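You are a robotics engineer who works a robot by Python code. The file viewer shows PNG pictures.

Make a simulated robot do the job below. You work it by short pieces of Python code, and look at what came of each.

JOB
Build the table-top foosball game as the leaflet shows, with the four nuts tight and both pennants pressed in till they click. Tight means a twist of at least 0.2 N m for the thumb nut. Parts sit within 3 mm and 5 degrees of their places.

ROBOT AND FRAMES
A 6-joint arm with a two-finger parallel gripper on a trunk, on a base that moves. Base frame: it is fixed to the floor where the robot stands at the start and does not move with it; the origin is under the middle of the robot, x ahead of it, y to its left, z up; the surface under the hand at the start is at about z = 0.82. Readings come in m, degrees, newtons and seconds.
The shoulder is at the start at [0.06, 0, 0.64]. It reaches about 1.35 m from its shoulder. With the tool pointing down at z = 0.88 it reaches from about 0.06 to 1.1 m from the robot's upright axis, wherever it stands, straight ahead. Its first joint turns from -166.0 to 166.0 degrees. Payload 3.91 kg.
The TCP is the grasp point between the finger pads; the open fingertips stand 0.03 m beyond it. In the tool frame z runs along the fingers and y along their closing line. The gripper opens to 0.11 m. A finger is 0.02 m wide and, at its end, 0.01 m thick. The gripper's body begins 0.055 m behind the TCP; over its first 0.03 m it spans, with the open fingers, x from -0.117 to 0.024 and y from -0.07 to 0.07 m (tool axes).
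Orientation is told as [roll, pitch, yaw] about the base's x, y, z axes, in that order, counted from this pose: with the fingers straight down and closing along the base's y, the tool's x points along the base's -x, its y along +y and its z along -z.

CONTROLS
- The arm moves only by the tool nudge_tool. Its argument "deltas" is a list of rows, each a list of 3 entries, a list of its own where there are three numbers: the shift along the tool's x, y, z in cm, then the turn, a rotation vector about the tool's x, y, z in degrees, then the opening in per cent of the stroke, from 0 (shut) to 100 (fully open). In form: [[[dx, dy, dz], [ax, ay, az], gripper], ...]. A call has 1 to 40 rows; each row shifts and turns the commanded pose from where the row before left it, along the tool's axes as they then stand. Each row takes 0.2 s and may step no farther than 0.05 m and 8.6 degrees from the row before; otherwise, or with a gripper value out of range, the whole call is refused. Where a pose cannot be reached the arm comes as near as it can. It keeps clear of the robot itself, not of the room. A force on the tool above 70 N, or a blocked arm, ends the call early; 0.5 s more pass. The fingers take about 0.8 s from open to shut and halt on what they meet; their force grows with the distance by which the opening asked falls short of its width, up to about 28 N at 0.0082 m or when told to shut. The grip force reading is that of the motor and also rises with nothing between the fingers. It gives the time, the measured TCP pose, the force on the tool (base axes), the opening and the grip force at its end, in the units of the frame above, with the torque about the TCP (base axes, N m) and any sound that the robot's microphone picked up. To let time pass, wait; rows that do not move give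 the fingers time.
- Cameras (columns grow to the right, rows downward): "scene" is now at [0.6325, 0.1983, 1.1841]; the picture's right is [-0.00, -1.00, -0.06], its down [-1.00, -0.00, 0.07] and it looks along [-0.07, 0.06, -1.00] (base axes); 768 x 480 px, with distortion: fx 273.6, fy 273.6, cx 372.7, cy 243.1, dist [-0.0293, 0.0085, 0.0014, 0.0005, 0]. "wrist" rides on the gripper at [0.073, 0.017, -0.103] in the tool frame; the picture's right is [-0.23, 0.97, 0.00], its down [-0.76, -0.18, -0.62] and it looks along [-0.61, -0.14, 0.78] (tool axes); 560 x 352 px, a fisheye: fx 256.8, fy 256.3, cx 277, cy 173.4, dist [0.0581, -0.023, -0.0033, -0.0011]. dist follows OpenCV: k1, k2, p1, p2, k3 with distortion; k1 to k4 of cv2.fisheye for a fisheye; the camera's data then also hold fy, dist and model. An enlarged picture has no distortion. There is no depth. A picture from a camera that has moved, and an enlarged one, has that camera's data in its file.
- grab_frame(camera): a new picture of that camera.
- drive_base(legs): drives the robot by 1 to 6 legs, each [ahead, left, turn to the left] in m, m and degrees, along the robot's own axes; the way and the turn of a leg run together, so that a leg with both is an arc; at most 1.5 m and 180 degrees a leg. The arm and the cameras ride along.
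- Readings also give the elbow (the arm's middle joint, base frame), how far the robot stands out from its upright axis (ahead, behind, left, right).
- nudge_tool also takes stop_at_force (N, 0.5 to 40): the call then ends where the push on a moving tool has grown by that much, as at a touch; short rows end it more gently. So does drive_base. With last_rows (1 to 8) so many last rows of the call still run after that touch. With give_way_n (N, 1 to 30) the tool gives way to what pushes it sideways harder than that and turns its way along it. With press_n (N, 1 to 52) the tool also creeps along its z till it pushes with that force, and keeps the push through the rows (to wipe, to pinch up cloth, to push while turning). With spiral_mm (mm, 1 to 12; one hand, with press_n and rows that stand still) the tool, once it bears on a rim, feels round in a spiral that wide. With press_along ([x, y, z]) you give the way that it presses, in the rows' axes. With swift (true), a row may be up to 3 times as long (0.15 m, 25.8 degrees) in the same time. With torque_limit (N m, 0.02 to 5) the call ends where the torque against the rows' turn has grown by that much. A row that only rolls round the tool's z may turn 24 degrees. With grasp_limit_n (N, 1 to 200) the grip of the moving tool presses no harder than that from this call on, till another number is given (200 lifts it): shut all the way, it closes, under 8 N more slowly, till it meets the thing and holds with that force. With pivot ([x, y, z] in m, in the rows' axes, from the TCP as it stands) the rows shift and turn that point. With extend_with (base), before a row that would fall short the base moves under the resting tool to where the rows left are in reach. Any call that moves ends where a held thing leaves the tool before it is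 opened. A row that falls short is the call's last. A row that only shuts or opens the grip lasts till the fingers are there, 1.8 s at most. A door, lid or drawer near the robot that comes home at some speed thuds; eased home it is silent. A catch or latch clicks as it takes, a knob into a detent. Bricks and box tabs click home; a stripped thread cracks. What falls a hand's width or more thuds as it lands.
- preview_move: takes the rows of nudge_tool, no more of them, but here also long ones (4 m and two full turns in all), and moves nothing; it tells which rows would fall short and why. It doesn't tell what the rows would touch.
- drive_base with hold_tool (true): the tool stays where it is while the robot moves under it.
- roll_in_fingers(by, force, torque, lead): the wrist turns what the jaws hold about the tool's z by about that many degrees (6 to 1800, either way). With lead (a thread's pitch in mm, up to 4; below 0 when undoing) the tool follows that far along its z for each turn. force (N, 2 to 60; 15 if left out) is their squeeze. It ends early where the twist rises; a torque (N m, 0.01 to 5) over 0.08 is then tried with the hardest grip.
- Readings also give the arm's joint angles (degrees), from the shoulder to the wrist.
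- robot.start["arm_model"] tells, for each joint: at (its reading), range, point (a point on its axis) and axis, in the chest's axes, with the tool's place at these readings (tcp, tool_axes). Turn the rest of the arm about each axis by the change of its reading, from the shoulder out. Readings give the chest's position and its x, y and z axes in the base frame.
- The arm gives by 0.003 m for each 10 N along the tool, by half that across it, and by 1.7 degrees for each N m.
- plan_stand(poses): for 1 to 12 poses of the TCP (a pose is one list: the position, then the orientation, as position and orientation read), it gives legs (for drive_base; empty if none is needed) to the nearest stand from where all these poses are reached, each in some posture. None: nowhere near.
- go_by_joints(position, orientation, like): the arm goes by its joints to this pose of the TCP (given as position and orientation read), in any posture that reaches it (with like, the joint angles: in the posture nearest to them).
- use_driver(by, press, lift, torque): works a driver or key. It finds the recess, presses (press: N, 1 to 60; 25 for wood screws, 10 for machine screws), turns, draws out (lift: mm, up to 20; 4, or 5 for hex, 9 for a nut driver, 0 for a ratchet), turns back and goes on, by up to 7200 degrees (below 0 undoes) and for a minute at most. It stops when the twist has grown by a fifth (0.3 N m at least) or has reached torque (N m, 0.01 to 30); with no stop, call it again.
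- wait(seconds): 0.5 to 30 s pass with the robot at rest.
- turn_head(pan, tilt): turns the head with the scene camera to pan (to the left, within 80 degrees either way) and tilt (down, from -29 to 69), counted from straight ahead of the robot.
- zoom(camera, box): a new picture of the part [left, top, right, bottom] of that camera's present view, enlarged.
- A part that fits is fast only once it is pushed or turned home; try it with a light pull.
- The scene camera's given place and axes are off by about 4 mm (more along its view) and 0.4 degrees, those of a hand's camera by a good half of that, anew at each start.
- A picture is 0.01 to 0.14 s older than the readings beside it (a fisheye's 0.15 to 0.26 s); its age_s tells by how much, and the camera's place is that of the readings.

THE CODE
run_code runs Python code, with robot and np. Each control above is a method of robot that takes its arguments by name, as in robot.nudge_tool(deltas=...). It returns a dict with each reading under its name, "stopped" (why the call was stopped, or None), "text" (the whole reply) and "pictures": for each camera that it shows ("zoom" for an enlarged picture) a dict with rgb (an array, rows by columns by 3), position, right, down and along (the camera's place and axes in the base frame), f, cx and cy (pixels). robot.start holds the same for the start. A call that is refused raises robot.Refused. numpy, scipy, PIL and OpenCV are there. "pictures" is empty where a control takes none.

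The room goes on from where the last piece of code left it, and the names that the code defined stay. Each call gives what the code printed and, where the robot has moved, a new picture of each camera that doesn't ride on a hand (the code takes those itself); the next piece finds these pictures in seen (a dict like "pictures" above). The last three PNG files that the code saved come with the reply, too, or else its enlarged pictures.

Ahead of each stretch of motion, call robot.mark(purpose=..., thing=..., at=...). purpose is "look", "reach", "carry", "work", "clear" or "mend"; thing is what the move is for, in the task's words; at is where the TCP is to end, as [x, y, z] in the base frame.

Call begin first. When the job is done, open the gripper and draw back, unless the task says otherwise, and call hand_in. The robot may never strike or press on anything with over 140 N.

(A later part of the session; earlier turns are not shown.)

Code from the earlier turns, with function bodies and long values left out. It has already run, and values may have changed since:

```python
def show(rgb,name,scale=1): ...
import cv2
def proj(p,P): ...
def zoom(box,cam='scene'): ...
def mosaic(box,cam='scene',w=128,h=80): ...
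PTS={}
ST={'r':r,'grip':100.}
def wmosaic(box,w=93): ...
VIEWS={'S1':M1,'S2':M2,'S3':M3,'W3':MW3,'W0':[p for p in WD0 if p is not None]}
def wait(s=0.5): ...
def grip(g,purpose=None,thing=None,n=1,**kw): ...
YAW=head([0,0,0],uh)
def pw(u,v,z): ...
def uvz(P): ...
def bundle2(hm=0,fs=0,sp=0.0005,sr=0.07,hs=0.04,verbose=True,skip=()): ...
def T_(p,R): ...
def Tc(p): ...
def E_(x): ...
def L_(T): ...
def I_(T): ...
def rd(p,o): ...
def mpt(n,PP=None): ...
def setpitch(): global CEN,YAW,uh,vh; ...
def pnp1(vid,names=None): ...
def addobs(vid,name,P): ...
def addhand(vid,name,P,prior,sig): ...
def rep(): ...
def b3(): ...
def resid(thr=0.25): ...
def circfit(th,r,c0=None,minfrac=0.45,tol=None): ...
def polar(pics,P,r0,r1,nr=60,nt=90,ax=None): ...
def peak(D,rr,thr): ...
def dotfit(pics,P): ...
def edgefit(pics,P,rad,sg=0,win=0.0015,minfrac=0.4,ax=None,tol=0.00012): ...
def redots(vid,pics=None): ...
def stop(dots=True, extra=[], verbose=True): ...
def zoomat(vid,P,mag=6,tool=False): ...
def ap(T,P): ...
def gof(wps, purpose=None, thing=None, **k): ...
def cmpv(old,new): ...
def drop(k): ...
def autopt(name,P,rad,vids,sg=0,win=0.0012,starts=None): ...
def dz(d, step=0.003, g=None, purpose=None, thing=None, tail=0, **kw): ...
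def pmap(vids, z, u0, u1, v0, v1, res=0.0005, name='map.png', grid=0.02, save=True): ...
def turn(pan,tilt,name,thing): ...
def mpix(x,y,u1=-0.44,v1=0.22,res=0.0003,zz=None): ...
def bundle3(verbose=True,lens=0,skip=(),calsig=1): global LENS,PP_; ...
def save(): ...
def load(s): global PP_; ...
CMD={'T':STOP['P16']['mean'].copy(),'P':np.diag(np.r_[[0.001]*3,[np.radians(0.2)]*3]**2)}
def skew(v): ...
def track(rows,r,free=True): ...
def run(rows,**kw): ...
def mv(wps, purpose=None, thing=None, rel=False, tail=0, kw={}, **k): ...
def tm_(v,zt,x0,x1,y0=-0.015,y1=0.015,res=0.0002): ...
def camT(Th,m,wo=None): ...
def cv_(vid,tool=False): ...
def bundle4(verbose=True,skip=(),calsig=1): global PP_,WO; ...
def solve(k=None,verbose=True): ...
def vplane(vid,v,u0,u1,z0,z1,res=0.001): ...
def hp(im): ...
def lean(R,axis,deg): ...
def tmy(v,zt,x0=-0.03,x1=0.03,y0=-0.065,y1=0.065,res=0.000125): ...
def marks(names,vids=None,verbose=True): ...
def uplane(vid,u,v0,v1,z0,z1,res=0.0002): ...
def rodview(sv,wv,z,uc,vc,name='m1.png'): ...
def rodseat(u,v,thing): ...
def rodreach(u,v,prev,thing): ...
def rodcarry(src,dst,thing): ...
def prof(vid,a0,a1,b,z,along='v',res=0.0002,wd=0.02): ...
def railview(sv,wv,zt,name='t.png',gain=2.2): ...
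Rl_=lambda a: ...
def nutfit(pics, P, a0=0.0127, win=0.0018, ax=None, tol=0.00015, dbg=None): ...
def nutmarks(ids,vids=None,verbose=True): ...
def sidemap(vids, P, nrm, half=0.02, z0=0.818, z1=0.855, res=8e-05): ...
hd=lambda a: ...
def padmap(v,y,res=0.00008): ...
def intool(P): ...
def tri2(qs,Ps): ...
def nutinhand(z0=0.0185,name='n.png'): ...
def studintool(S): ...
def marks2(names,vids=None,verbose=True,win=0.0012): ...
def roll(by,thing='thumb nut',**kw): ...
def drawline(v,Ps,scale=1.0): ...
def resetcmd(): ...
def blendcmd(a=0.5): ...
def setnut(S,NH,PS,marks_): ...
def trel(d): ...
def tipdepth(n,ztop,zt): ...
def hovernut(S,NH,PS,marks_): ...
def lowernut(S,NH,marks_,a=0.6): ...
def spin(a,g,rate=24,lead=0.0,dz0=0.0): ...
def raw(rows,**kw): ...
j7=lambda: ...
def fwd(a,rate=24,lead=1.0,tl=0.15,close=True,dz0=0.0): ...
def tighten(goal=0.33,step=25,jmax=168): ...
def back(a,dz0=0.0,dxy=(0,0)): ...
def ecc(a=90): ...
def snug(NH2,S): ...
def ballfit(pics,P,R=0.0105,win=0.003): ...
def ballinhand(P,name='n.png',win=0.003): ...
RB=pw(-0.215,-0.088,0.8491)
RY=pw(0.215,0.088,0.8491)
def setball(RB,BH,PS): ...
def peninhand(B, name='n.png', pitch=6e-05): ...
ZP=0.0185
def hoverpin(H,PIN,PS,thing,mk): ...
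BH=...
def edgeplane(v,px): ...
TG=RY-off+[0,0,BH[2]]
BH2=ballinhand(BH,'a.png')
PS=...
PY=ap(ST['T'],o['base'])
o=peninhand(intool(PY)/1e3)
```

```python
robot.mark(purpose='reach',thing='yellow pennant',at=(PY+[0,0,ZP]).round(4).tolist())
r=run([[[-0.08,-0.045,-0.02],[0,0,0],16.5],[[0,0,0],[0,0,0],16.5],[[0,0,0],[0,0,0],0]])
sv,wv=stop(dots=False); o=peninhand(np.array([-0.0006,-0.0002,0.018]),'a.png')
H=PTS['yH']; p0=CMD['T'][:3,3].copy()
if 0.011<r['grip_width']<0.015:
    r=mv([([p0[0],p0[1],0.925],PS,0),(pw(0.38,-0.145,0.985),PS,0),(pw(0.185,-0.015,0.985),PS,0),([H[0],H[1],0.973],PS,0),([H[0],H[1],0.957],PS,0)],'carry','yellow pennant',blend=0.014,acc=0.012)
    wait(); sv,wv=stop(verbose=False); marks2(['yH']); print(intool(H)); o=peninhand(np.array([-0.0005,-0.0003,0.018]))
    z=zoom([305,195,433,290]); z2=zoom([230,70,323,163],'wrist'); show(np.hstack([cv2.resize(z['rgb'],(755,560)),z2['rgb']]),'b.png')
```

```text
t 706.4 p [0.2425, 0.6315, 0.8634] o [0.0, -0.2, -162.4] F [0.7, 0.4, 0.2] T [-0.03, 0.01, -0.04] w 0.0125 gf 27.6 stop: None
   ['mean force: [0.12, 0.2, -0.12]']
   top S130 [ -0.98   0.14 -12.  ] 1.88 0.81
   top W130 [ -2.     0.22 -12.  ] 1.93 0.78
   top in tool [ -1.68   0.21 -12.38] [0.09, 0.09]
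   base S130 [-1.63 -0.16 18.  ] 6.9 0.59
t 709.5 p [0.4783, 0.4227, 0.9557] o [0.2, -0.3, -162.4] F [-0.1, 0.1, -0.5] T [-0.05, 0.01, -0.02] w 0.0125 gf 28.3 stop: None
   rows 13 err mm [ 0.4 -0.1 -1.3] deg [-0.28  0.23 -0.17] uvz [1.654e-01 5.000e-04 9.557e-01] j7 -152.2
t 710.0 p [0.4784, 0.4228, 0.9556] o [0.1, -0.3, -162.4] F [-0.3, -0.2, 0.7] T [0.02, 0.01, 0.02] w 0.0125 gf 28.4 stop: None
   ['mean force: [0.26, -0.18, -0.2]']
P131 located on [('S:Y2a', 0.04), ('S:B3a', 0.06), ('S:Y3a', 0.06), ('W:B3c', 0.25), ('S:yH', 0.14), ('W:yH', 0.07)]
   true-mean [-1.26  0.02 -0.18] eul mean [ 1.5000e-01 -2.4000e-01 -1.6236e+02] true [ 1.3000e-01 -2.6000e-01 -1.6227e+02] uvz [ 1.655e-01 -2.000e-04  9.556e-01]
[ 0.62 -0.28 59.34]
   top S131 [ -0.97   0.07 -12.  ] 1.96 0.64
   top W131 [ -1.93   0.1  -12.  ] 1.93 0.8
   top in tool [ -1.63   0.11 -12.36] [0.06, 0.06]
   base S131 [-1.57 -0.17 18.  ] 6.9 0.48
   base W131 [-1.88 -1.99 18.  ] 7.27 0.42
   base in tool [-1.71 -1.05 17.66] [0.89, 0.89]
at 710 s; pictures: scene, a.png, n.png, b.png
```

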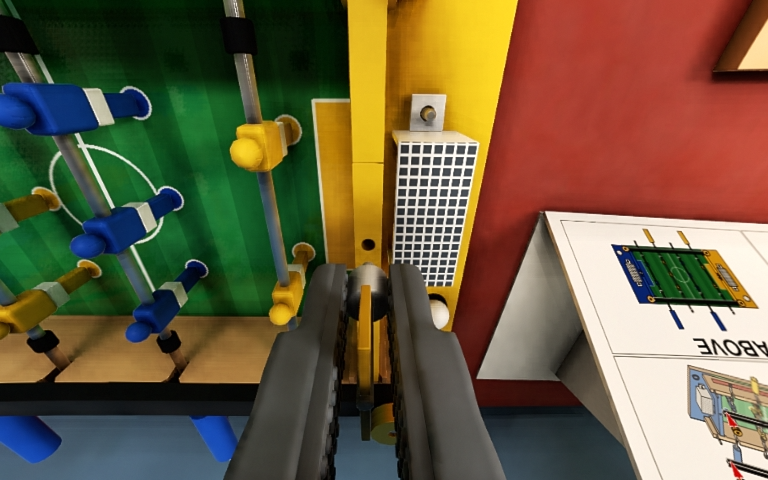

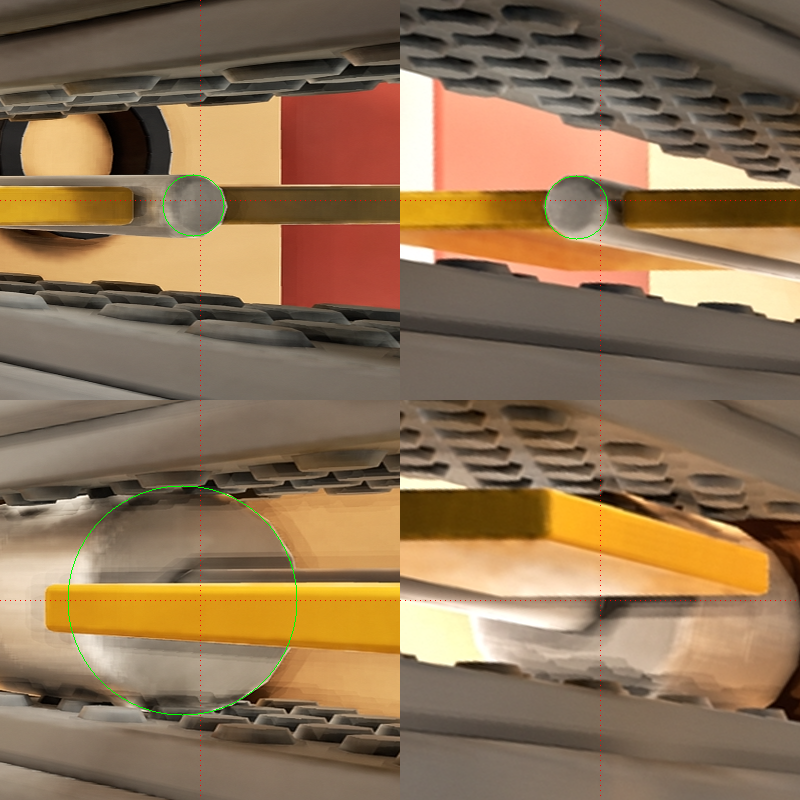

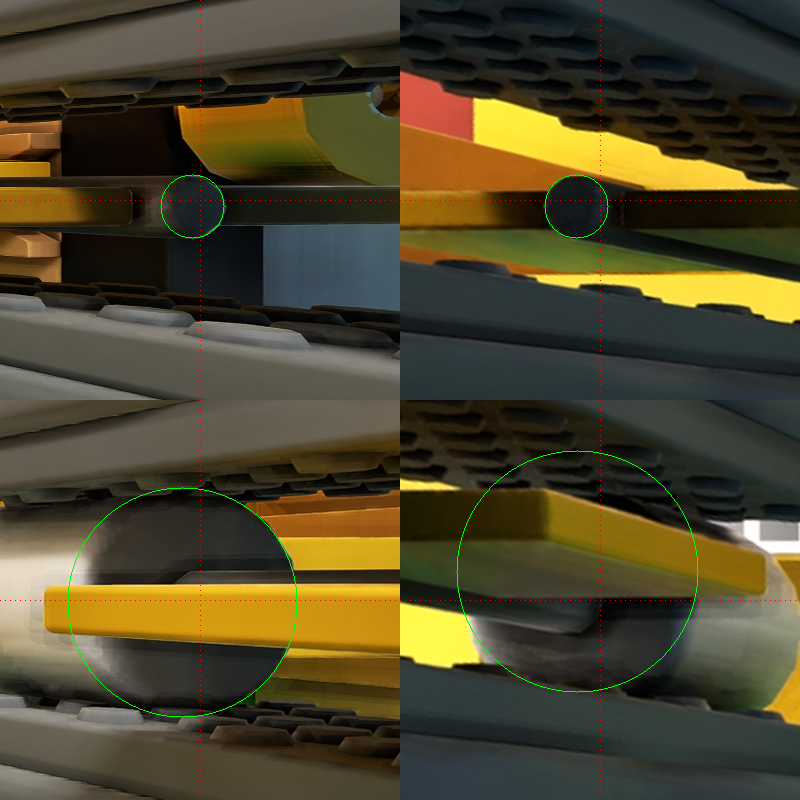

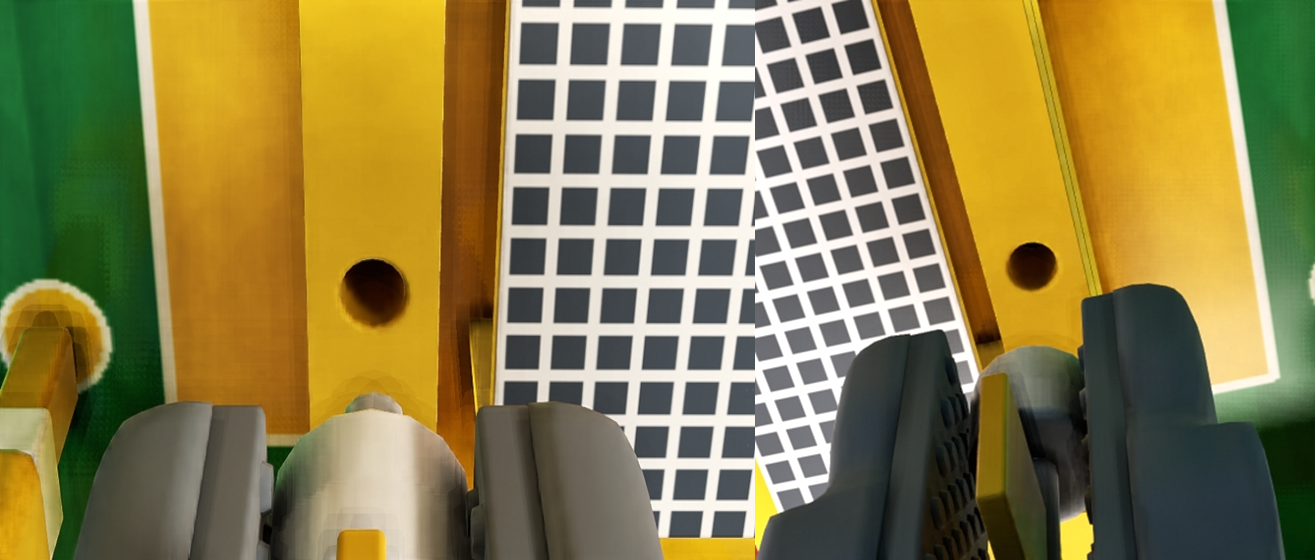

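```python
PIN=np.array([-0.00153,-0.00036,0.0415])
hoverpin(H,PIN,PS,'yellow pennant',['yH'])
z=zoom([325,230,410,295]); z2=zoom([245,90,307,152],'wrist'); show(np.hstack([cv2.resize(z['rgb'],(732,560)),z2['rgb']]),'a.png')
```

```text
t 711.0 p [0.4792, 0.4208, 0.9413] o [0.1, -0.3, -162.4] F [0.6, 0.3, -0.5] T [0.01, -0.01, 0.01] w 0.0125 gf 28.4 stop: None
   rows 3 err mm [-0.3 -2.2  0.5] deg [-0.19  0.26 -0.17] uvz [1.633e-01 8.000e-04 9.413e-01] j7 -152.4
t 711.5 p [0.4792, 0.4209, 0.9412] o [0.1, -0.3, -162.4] F [0.3, -0.7, 0.6] T [-0.05, 0.02, -0.01] w 0.0125 gf 28.7 stop: None
   ['mean force: [-0.02, -0.51, 0.06]']
P132 located on [('S:Y2a', 0.07), ('S:B3a', 0.13), ('W:B3c', 0.16), ('W:Y3a', 0.18), ('W:Y3c', 0.1), ('S:yH', 0.04), ('W:yH', 0.07)]
   true-mean [-0.85 -0.01 -0.03] eul mean [ 1.5000e-01 -2.1000e-01 -1.6236e+02] true [   0.17   -0.21 -162.24] uvz [0.1645 0.0015 0.9418]
hole [-1.17 -1.32 45.53] pin [-1.53 -0.36 41.5 ]
at 712 s; pictures: scene, a.png
```

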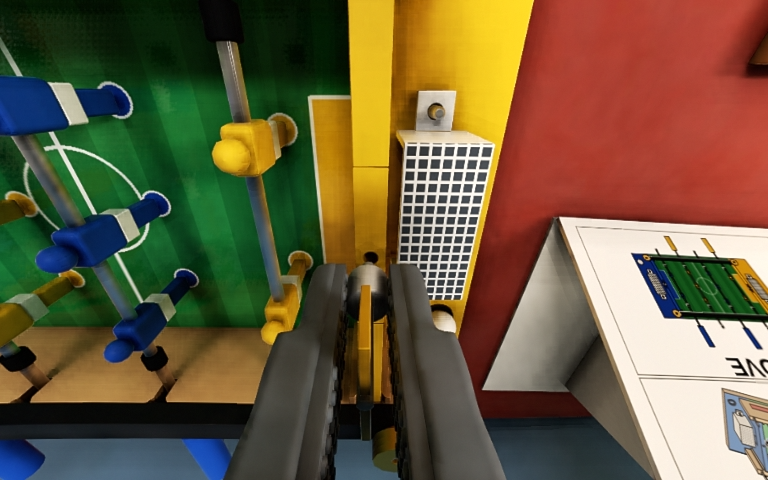

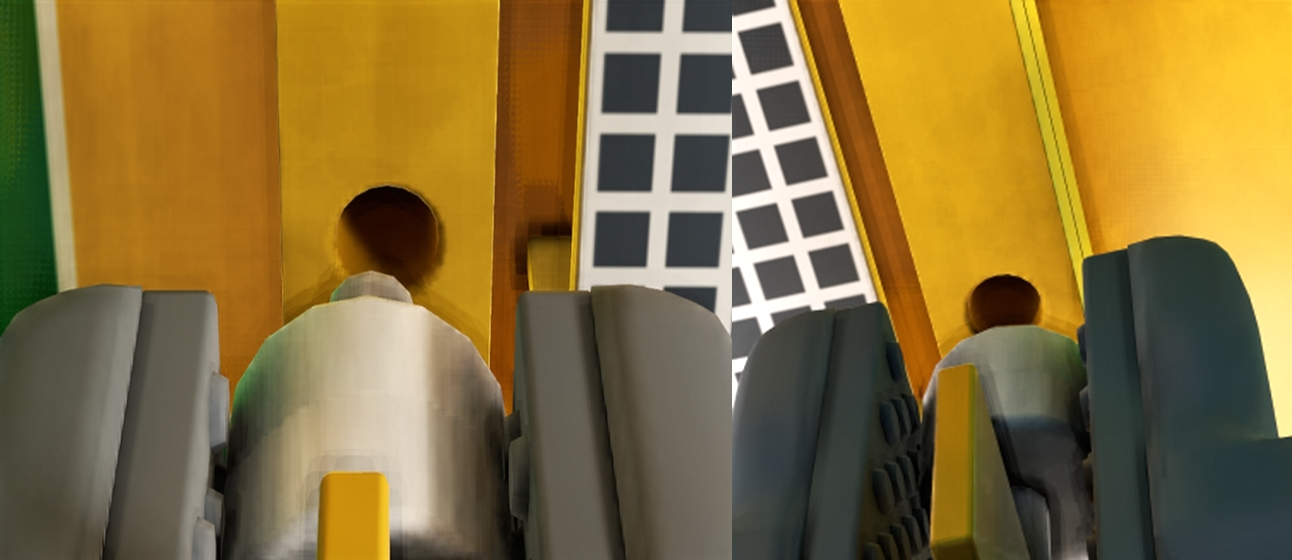

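```python
robot.mark(purpose='carry',thing='yellow pennant',at=[round(float(H[0]),4),round(float(H[1]),4),0.9275])
r=run([[[0.025,-0.075,0.2],[0,0,0],0]]+[[[0,0,0.16],[0,0,0],0]]*8,stop_at_force=6)
wait(); stop(verbose=False); marks2([]); print('hole',intool(H)); o=peninhand(np.array([-0.0016,-0.0001,0.018]))
a=zoom([325,140,410,290])['rgb']; show(a,'a.png')
```

```text
t 713.7 p [0.4808, 0.4231, 0.929] o [0.1, -0.3, -162.4] F [-0.7, 0.7, 2.6] T [0.02, 0.0, 0.0] w 0.0125 gf 27.7 stop: None
   ['heard: snap']
t 714.2 p [0.4825, 0.4244, 0.9274] o [0.2, -0.3, -162.4] F [-1.0, 0.0, 1.6] T [-0.06, 0.0, -0.02] w 0.0125 gf 28.1 stop: None
   ['mean force: [-1.01, -0.6, 2.39]']
P133 located on [('S:Y2a', 0.11), ('S:B3a', 0.02), ('S:B3c', 0.06), ('W:B3c', 0.08), ('W:Y3a', 0.15), ('W:Y3c', 0.13)]
   true-mean [-1.17  0.13 -0.  ] eul mean [   0.24   -0.24 -162.37] true [   0.31   -0.23 -162.32] uvz [0.1657 0.0029 0.9273]
hole [-2.58 -0.08 30.97]
   top S133 [ -1.02   0.07 -12.  ] 1.96 0.7
   top W133 [ -1.9    0.08 -12.  ] 1.95 0.86
   top in tool [ -1.63   0.1  -12.34] [0.04, 0.04]
   base S133 [-1.69 -0.08 18.  ] 7.02 0.53
   base W133 [-1.65  0.53 18.  ] 6.82 0.5
   base in tool [-1.68  0.22 18.07] [0.3, 0.3]
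at 714 s; pictures: scene, n.png, a.png
```

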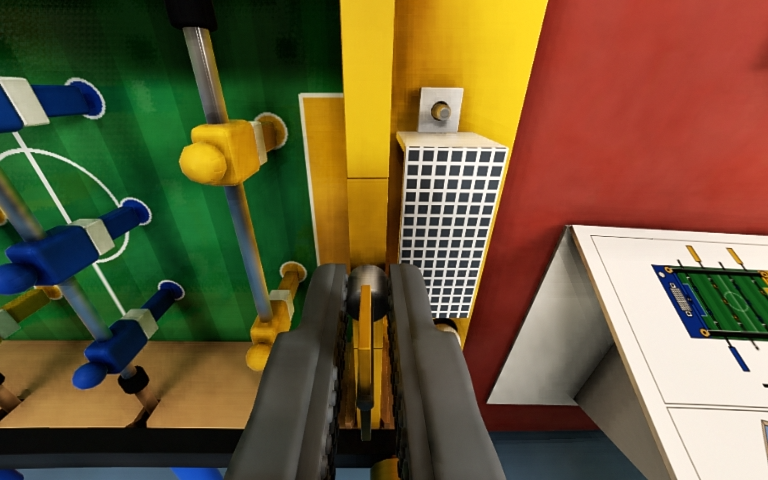

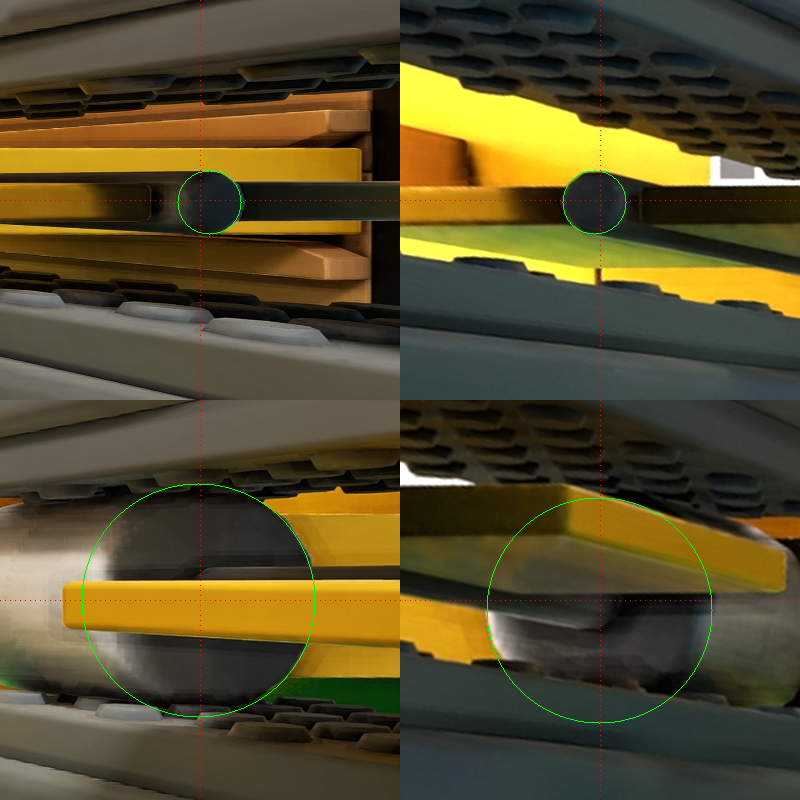

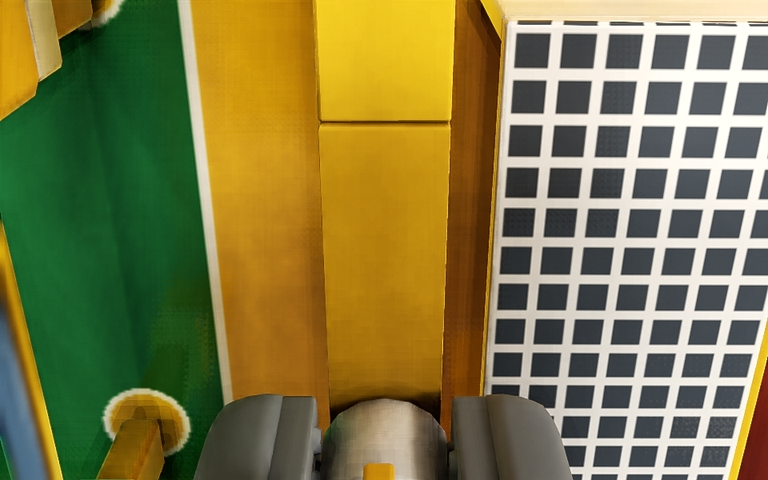

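```python
robot.mark(purpose='work',thing='yellow pennant',at=[round(float(H[0]),4),round(float(H[1]),4),0.9292])
r=run([[[-0.02,0,-0.1],[0,0,0],0]]*3+[[[0,0,0],[0,0,0],0]]*2)
stop(verbose=False); print('pulled',intool(H)); b=zoom([325,140,410,290])['rgb']; show(np.hstack([a,b]),'a.png')
```

```text
t 715.3 p [0.4802, 0.4232, 0.9289] o [0.1, -0.3, -162.4] F [0.2, -0.3, -0.3] T [0.0, -0.03, -0.02] w 0.0125 gf 27.8 stop: None
   ['mean force: [-0.41, -0.27, -0.46]']
pulled [-2.02 -0.12 33.4 ]
at 715 s; pictures: scene, a.png
```

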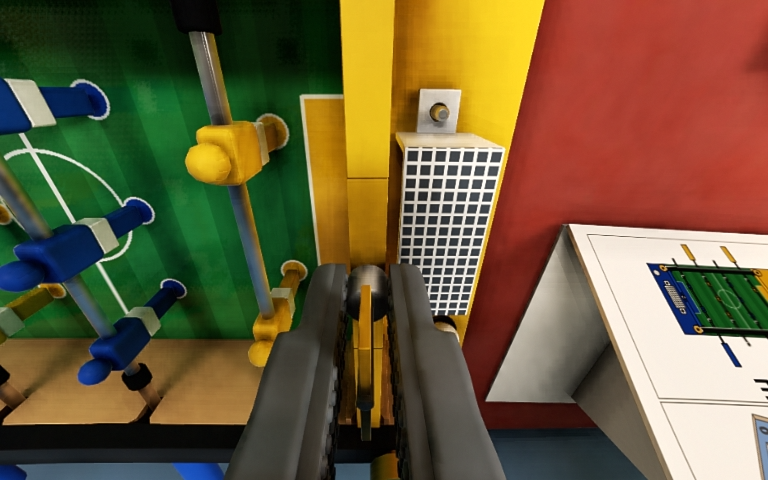

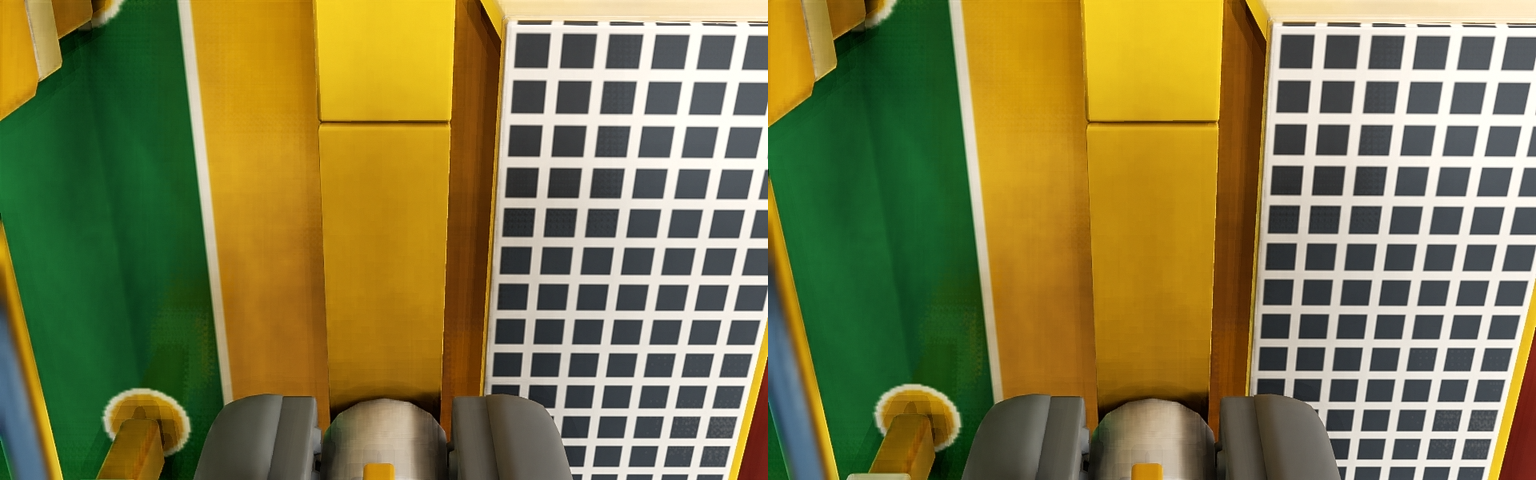

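```python
robot.mark(purpose='work',thing='yellow pennant',at=[round(float(H[0]),4),round(float(H[1]),4),0.9273])
r=run([[[-0.02,0,0.1],[0,0,0],0]]*3+[[[0,0,0.06],[0,0,0],0]]+[[[0,0,0],[0,0,0],0]]*2,stop_at_force=10)
stop(verbose=False); print('pressed',intool(H)); b=zoom([325,140,410,290])['rgb']; show(np.hstack([a,b]),'a.png')
```

```text
t 716.7 p [0.4775, 0.4237, 0.9281] o [0.3, -0.3, -162.4] F [0.7, -3.2, 1.1] T [-0.09, -0.04, -0.04] w 0.0125 gf 28.1 stop: None
   ['mean force: [0.37, -2.05, 0.7]']
pressed [-0.86  0.35 31.04]
at 717 s; pictures: scene, a.png
```

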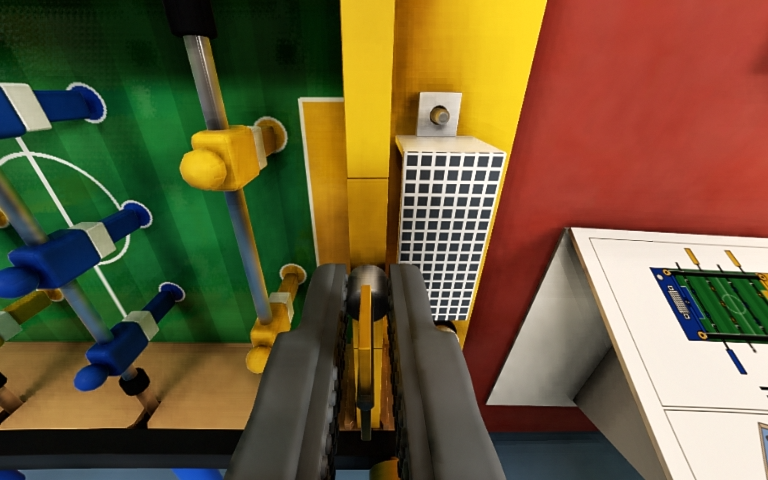

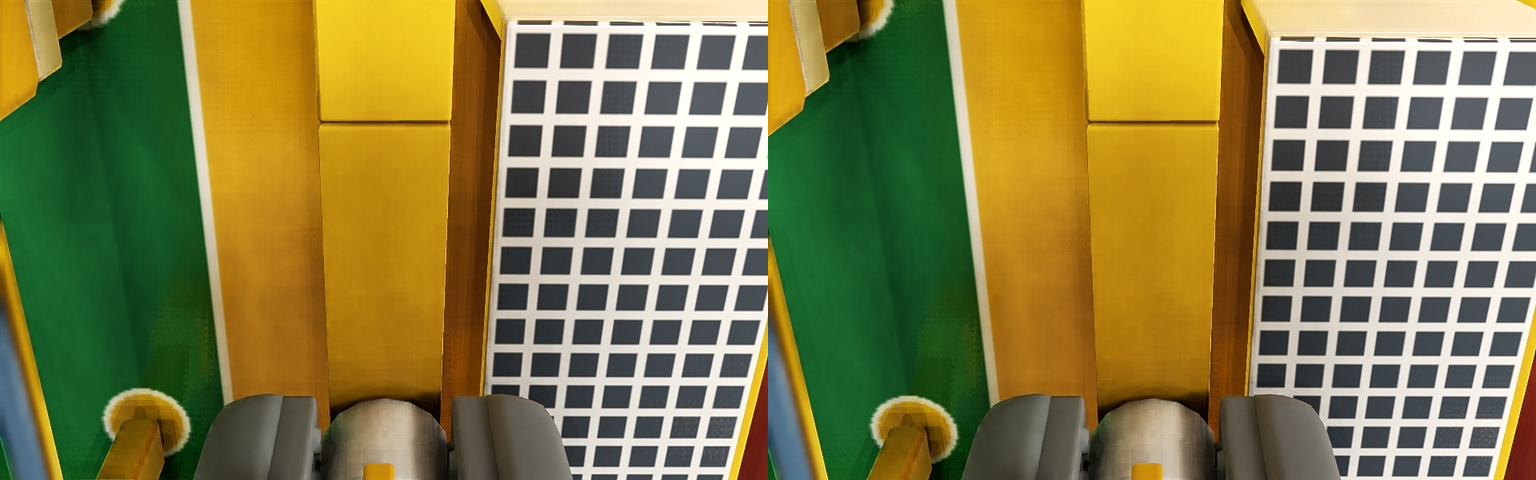

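```python
r=grip(26,'clear','yellow pennant')
p0=CMD['T'][:3,3].copy()
r=mv([([p0[0],p0[1],1.005],PS,30),(pw(0.04,-0.09,1.10),194,100)],'clear','foosball game',blend=0.015)
wait(1.0); sv,wv=stop()
show(VIEWS[sv][0]['rgb'],'a.png',2); show(VIEWS[wv][0]['rgb'],'b.png',2)
```

```text
t 717.6 p [0.4785, 0.4235, 0.927] o [0.1, 0.0, -162.4] F [-0.2, 0.3, -0.2] T [0.0, 0.03, 0.02] w 0.0287 gf 0.1 stop: None
   ['mean force: [0.02, -0.66, 0.27]']
t 719.7 p [0.4296, 0.2735, 1.1014] o [0.0, 0.2, -165.8] F [-0.6, 0.1, 0.1] T [-0.01, -0.01, 0.01] w 0.11 gf 0.1 stop: None
   rows 8 err mm [-0.8 -2.1  1.4] deg [ 0.05 -0.19  0.2 ] uvz [ 0.0382 -0.0914  1.1014] j7 -157.5
t 720.7 p [0.4295, 0.2734, 1.1014] o [0.1, 0.2, -165.9] F [0.2, 0.1, 0.4] T [-0.01, 0.03, -0.01] w 0.11 gf 0.0 stop: None
   ['mean force: [-0.2, -0.16, -0.19]']
P136 located on [('S:Y2a', 0.03), ('S:Y2b', 0.04), ('S:Y3a', 0.06), ('S:Y3c', 0.07), ('S:B2a', 0.03)]
   true-mean [-0.98  0.11 -0.28] eul mean [ 1.4000e-01  1.0000e-01 -1.6588e+02] true [ 1.4000e-01  8.0000e-02 -1.6576e+02] uvz [ 0.0382 -0.092   1.1017]
at 721 s; pictures: scene, a.png, b.png
```

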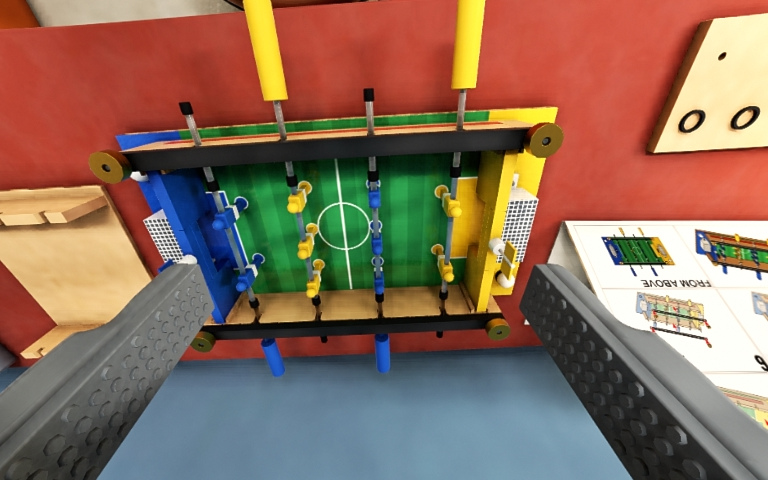

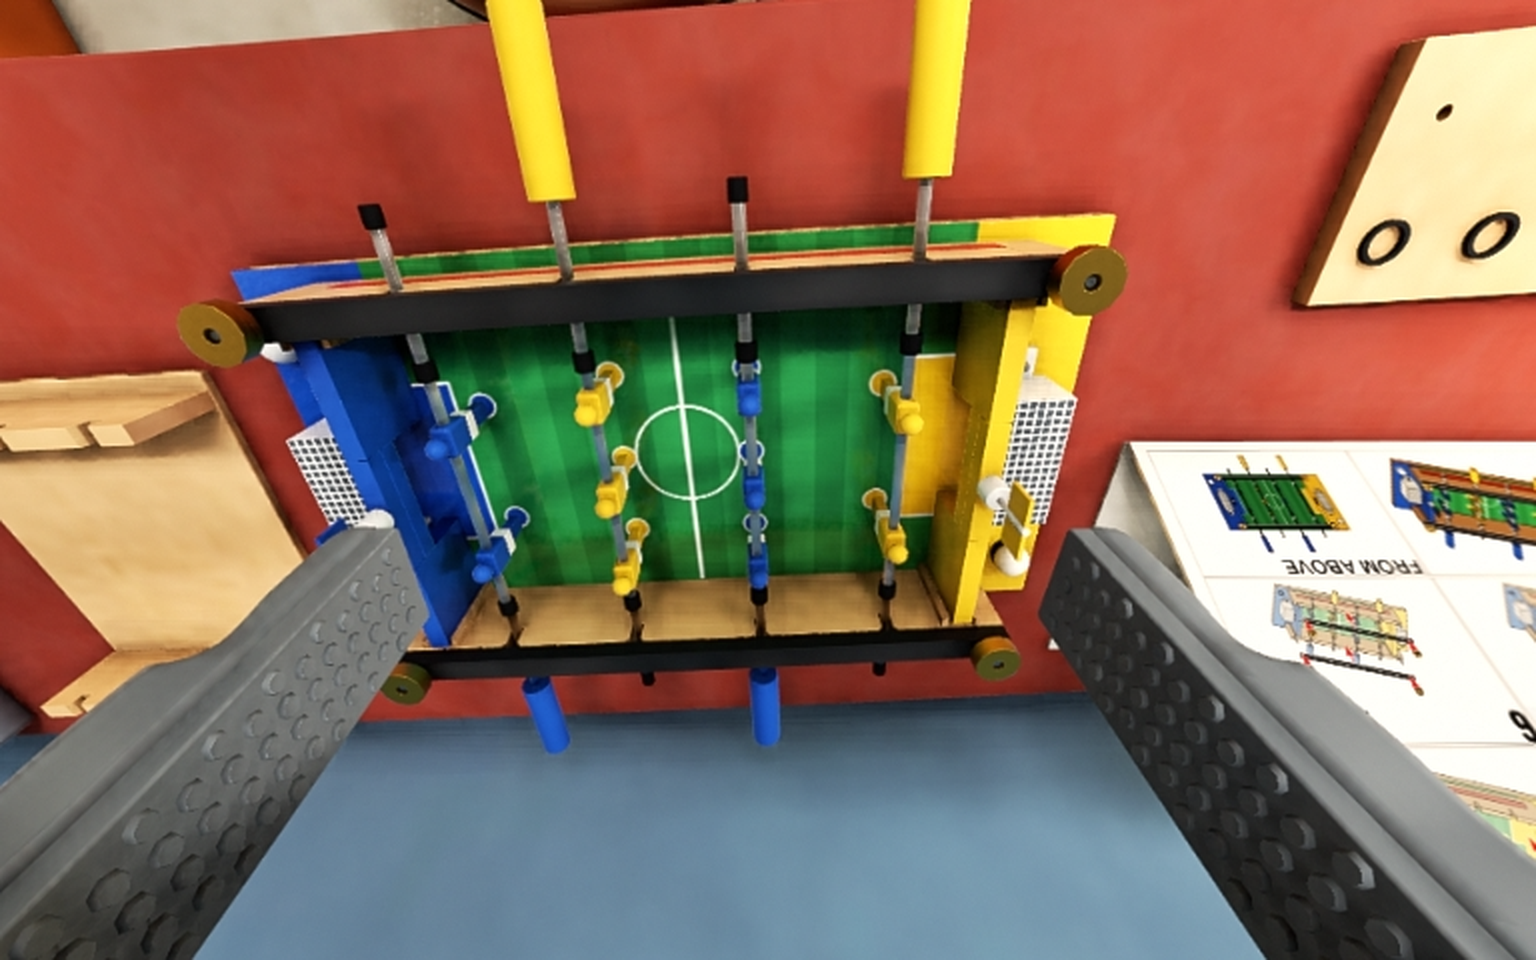

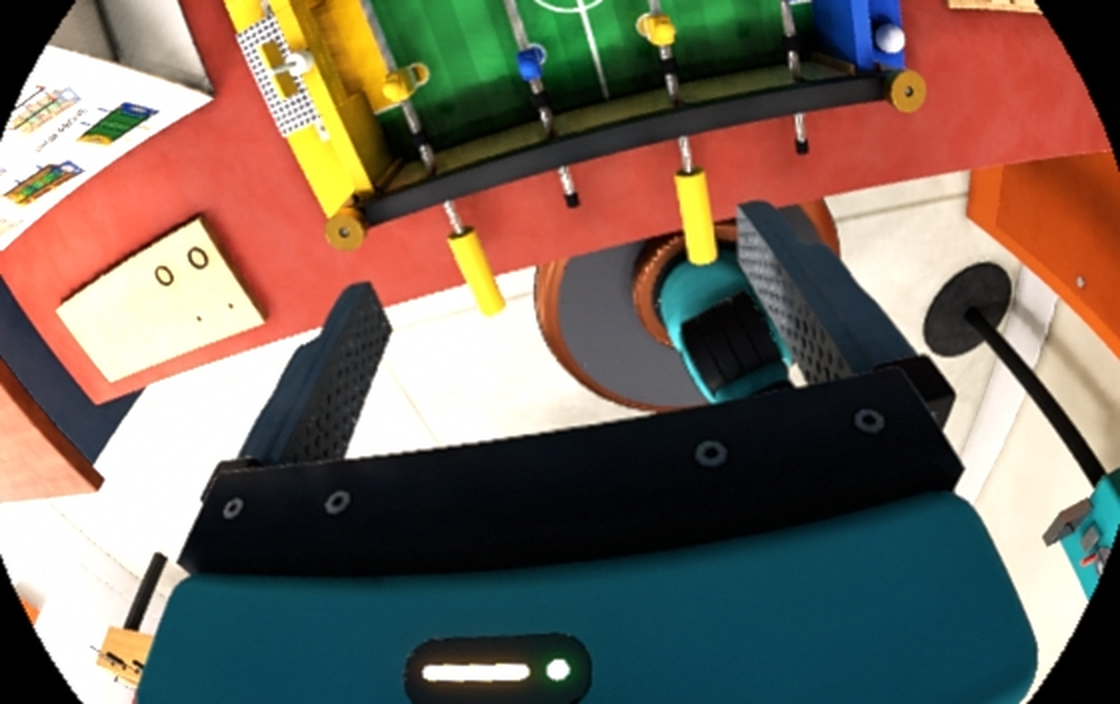

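```python
VIEWS[sv]+=mosaic([85,70,575,390]); VIEWS[wv]+=wmosaic([110,0,470,125])
for nm,P0 in(('ballY',RY),('ballB',RB)):
    for v in(sv,wv):
        f=ballfit(cv_(v),P0.copy(),0.011,0.002)
        if f: print(nm,v,uvz(f[0]),round(f[1]*1e3,2),round(f[2],2))
for nm,P0 in(('penY',pw(0.1655,0,0.9398)),('penB',pw(-0.165,0,0.9398))):
    for v in(sv,wv):
        f=edgefit(cv_(v),P0,0.0019,0,0.0012,0.3)
        if f: print(nm,v,uvz(f[0]),round(f[1]*1e3,2),round(f[2],2))
a=pmap([sv],0.8847,-0.24,0.24,-0.17,0.23,0.0004,'a.png',grid=0.04)
z=zoom([595,222,685,290]); im=np.ascontiguousarray(z['rgb'][::-1,::-1]); show(im,'b.png',1.5)
ims=[]
for v,P0 in((sv,RY),(wv,RB),(sv,pw(0.1655,0,0.92)),(sv,pw(-0.165,0,0.92)),(wv,pw(0.1655,0,0.92))):
    q=cv_(v)[0];uv=proj(q,P0)[0];cam='scene' if v==sv else 'wrist';W,Hh=(768,480) if v==sv else (560,352)
    x0=np.clip(uv[0]-30,0,W-60);y0=np.clip(uv[1]-30,0,Hh-60);ims.append(cv2.resize(zoom([x0,y0,x0+60,y0+60],cam)['rgb'],(320,320)))
show(np.hstack(ims),'c.png')
```

```text
ballB W136 [-0.215  -0.0875  0.849 ] 11.05 0.7
penY S136 [ 1.663e-01 -6.000e-04  9.398e-01] 1.95 0.83
penY W136 [ 0.1665 -0.0011  0.9398] 2.08 0.64
penB S136 [-1.646e-01 -4.000e-04  9.398e-01] 1.8 0.43
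penB W136 [-1.642e-01  7.000e-04  9.398e-01] 2.2 0.57
at 721 s; pictures: a.png, b.png, c.png
```

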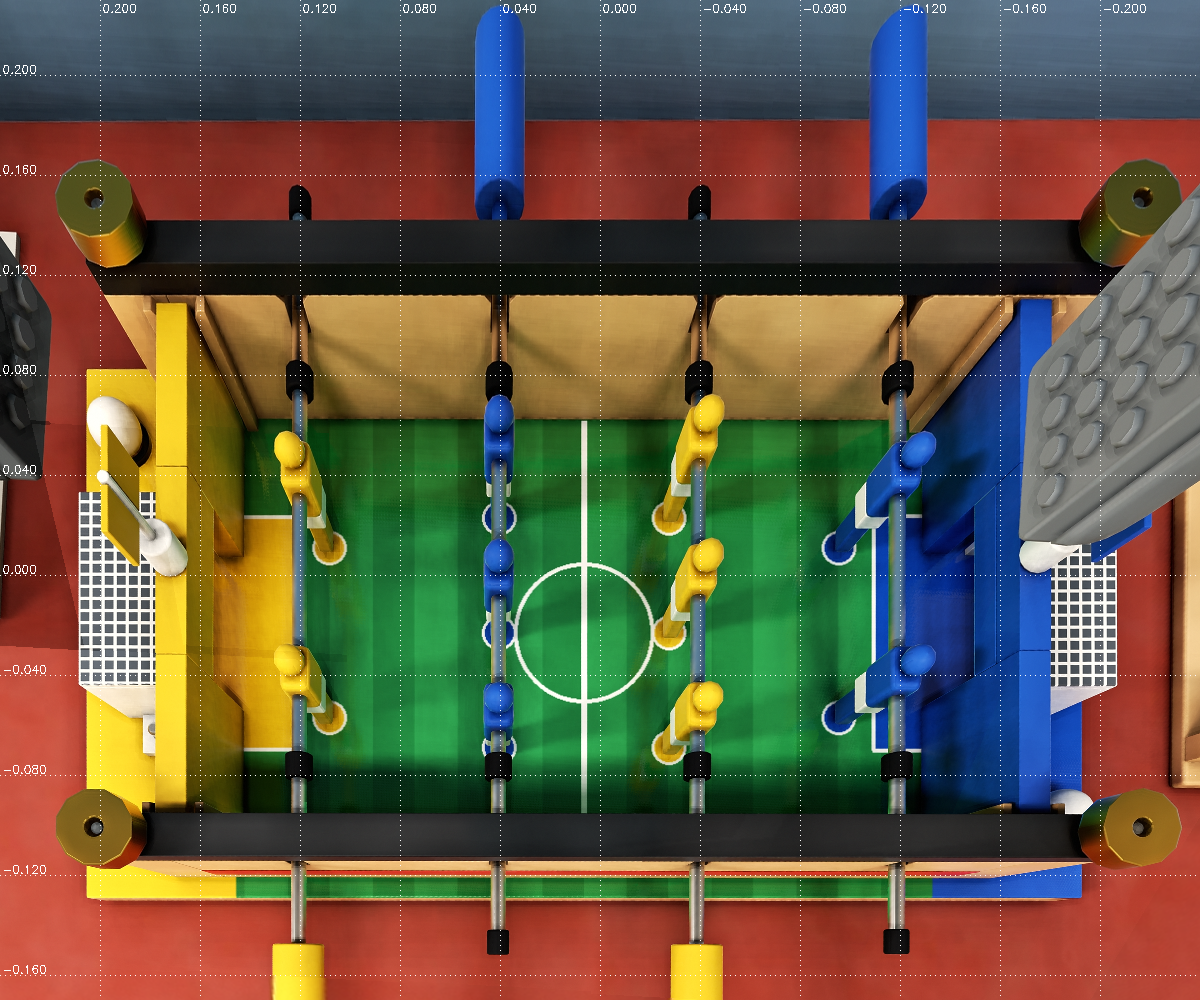

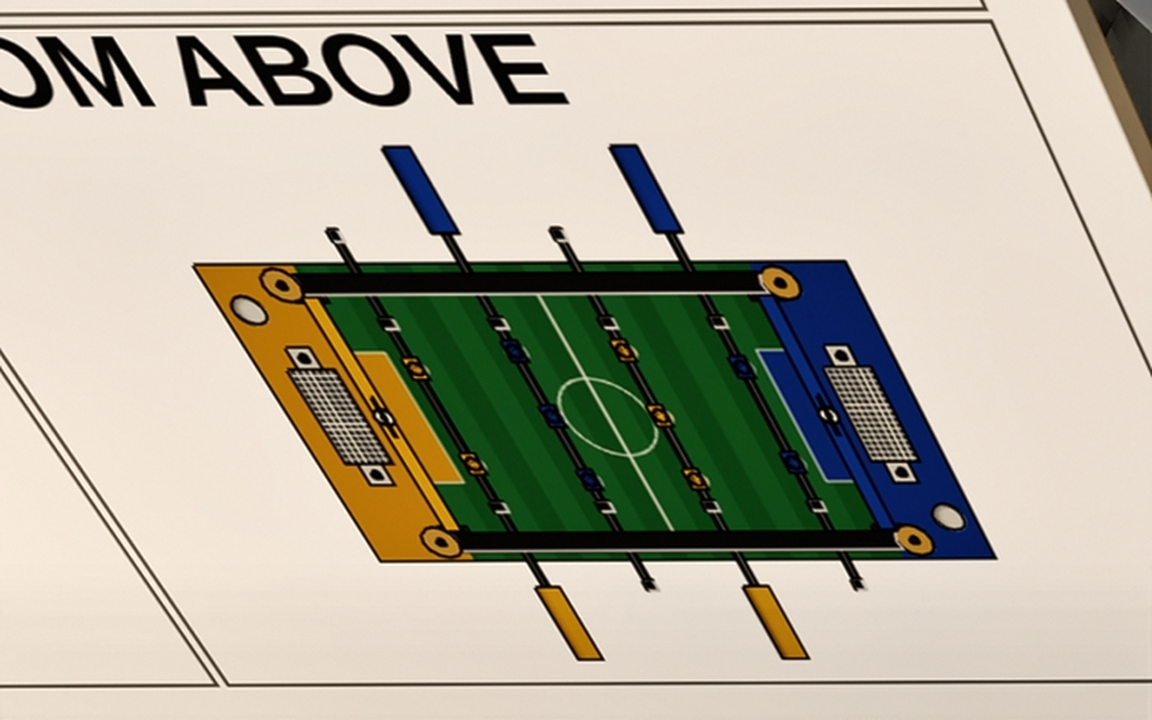

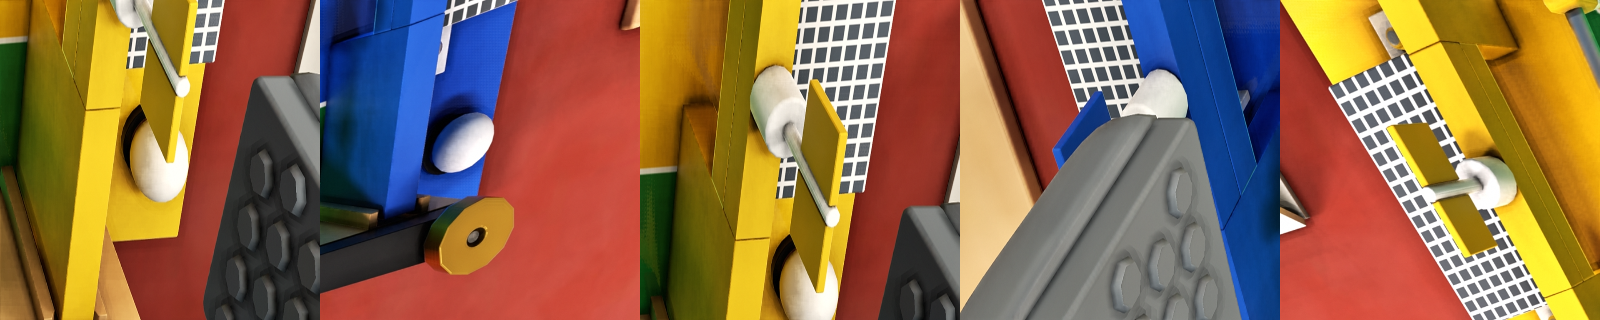

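Request:
hand_in()

```text
Handed in.
```

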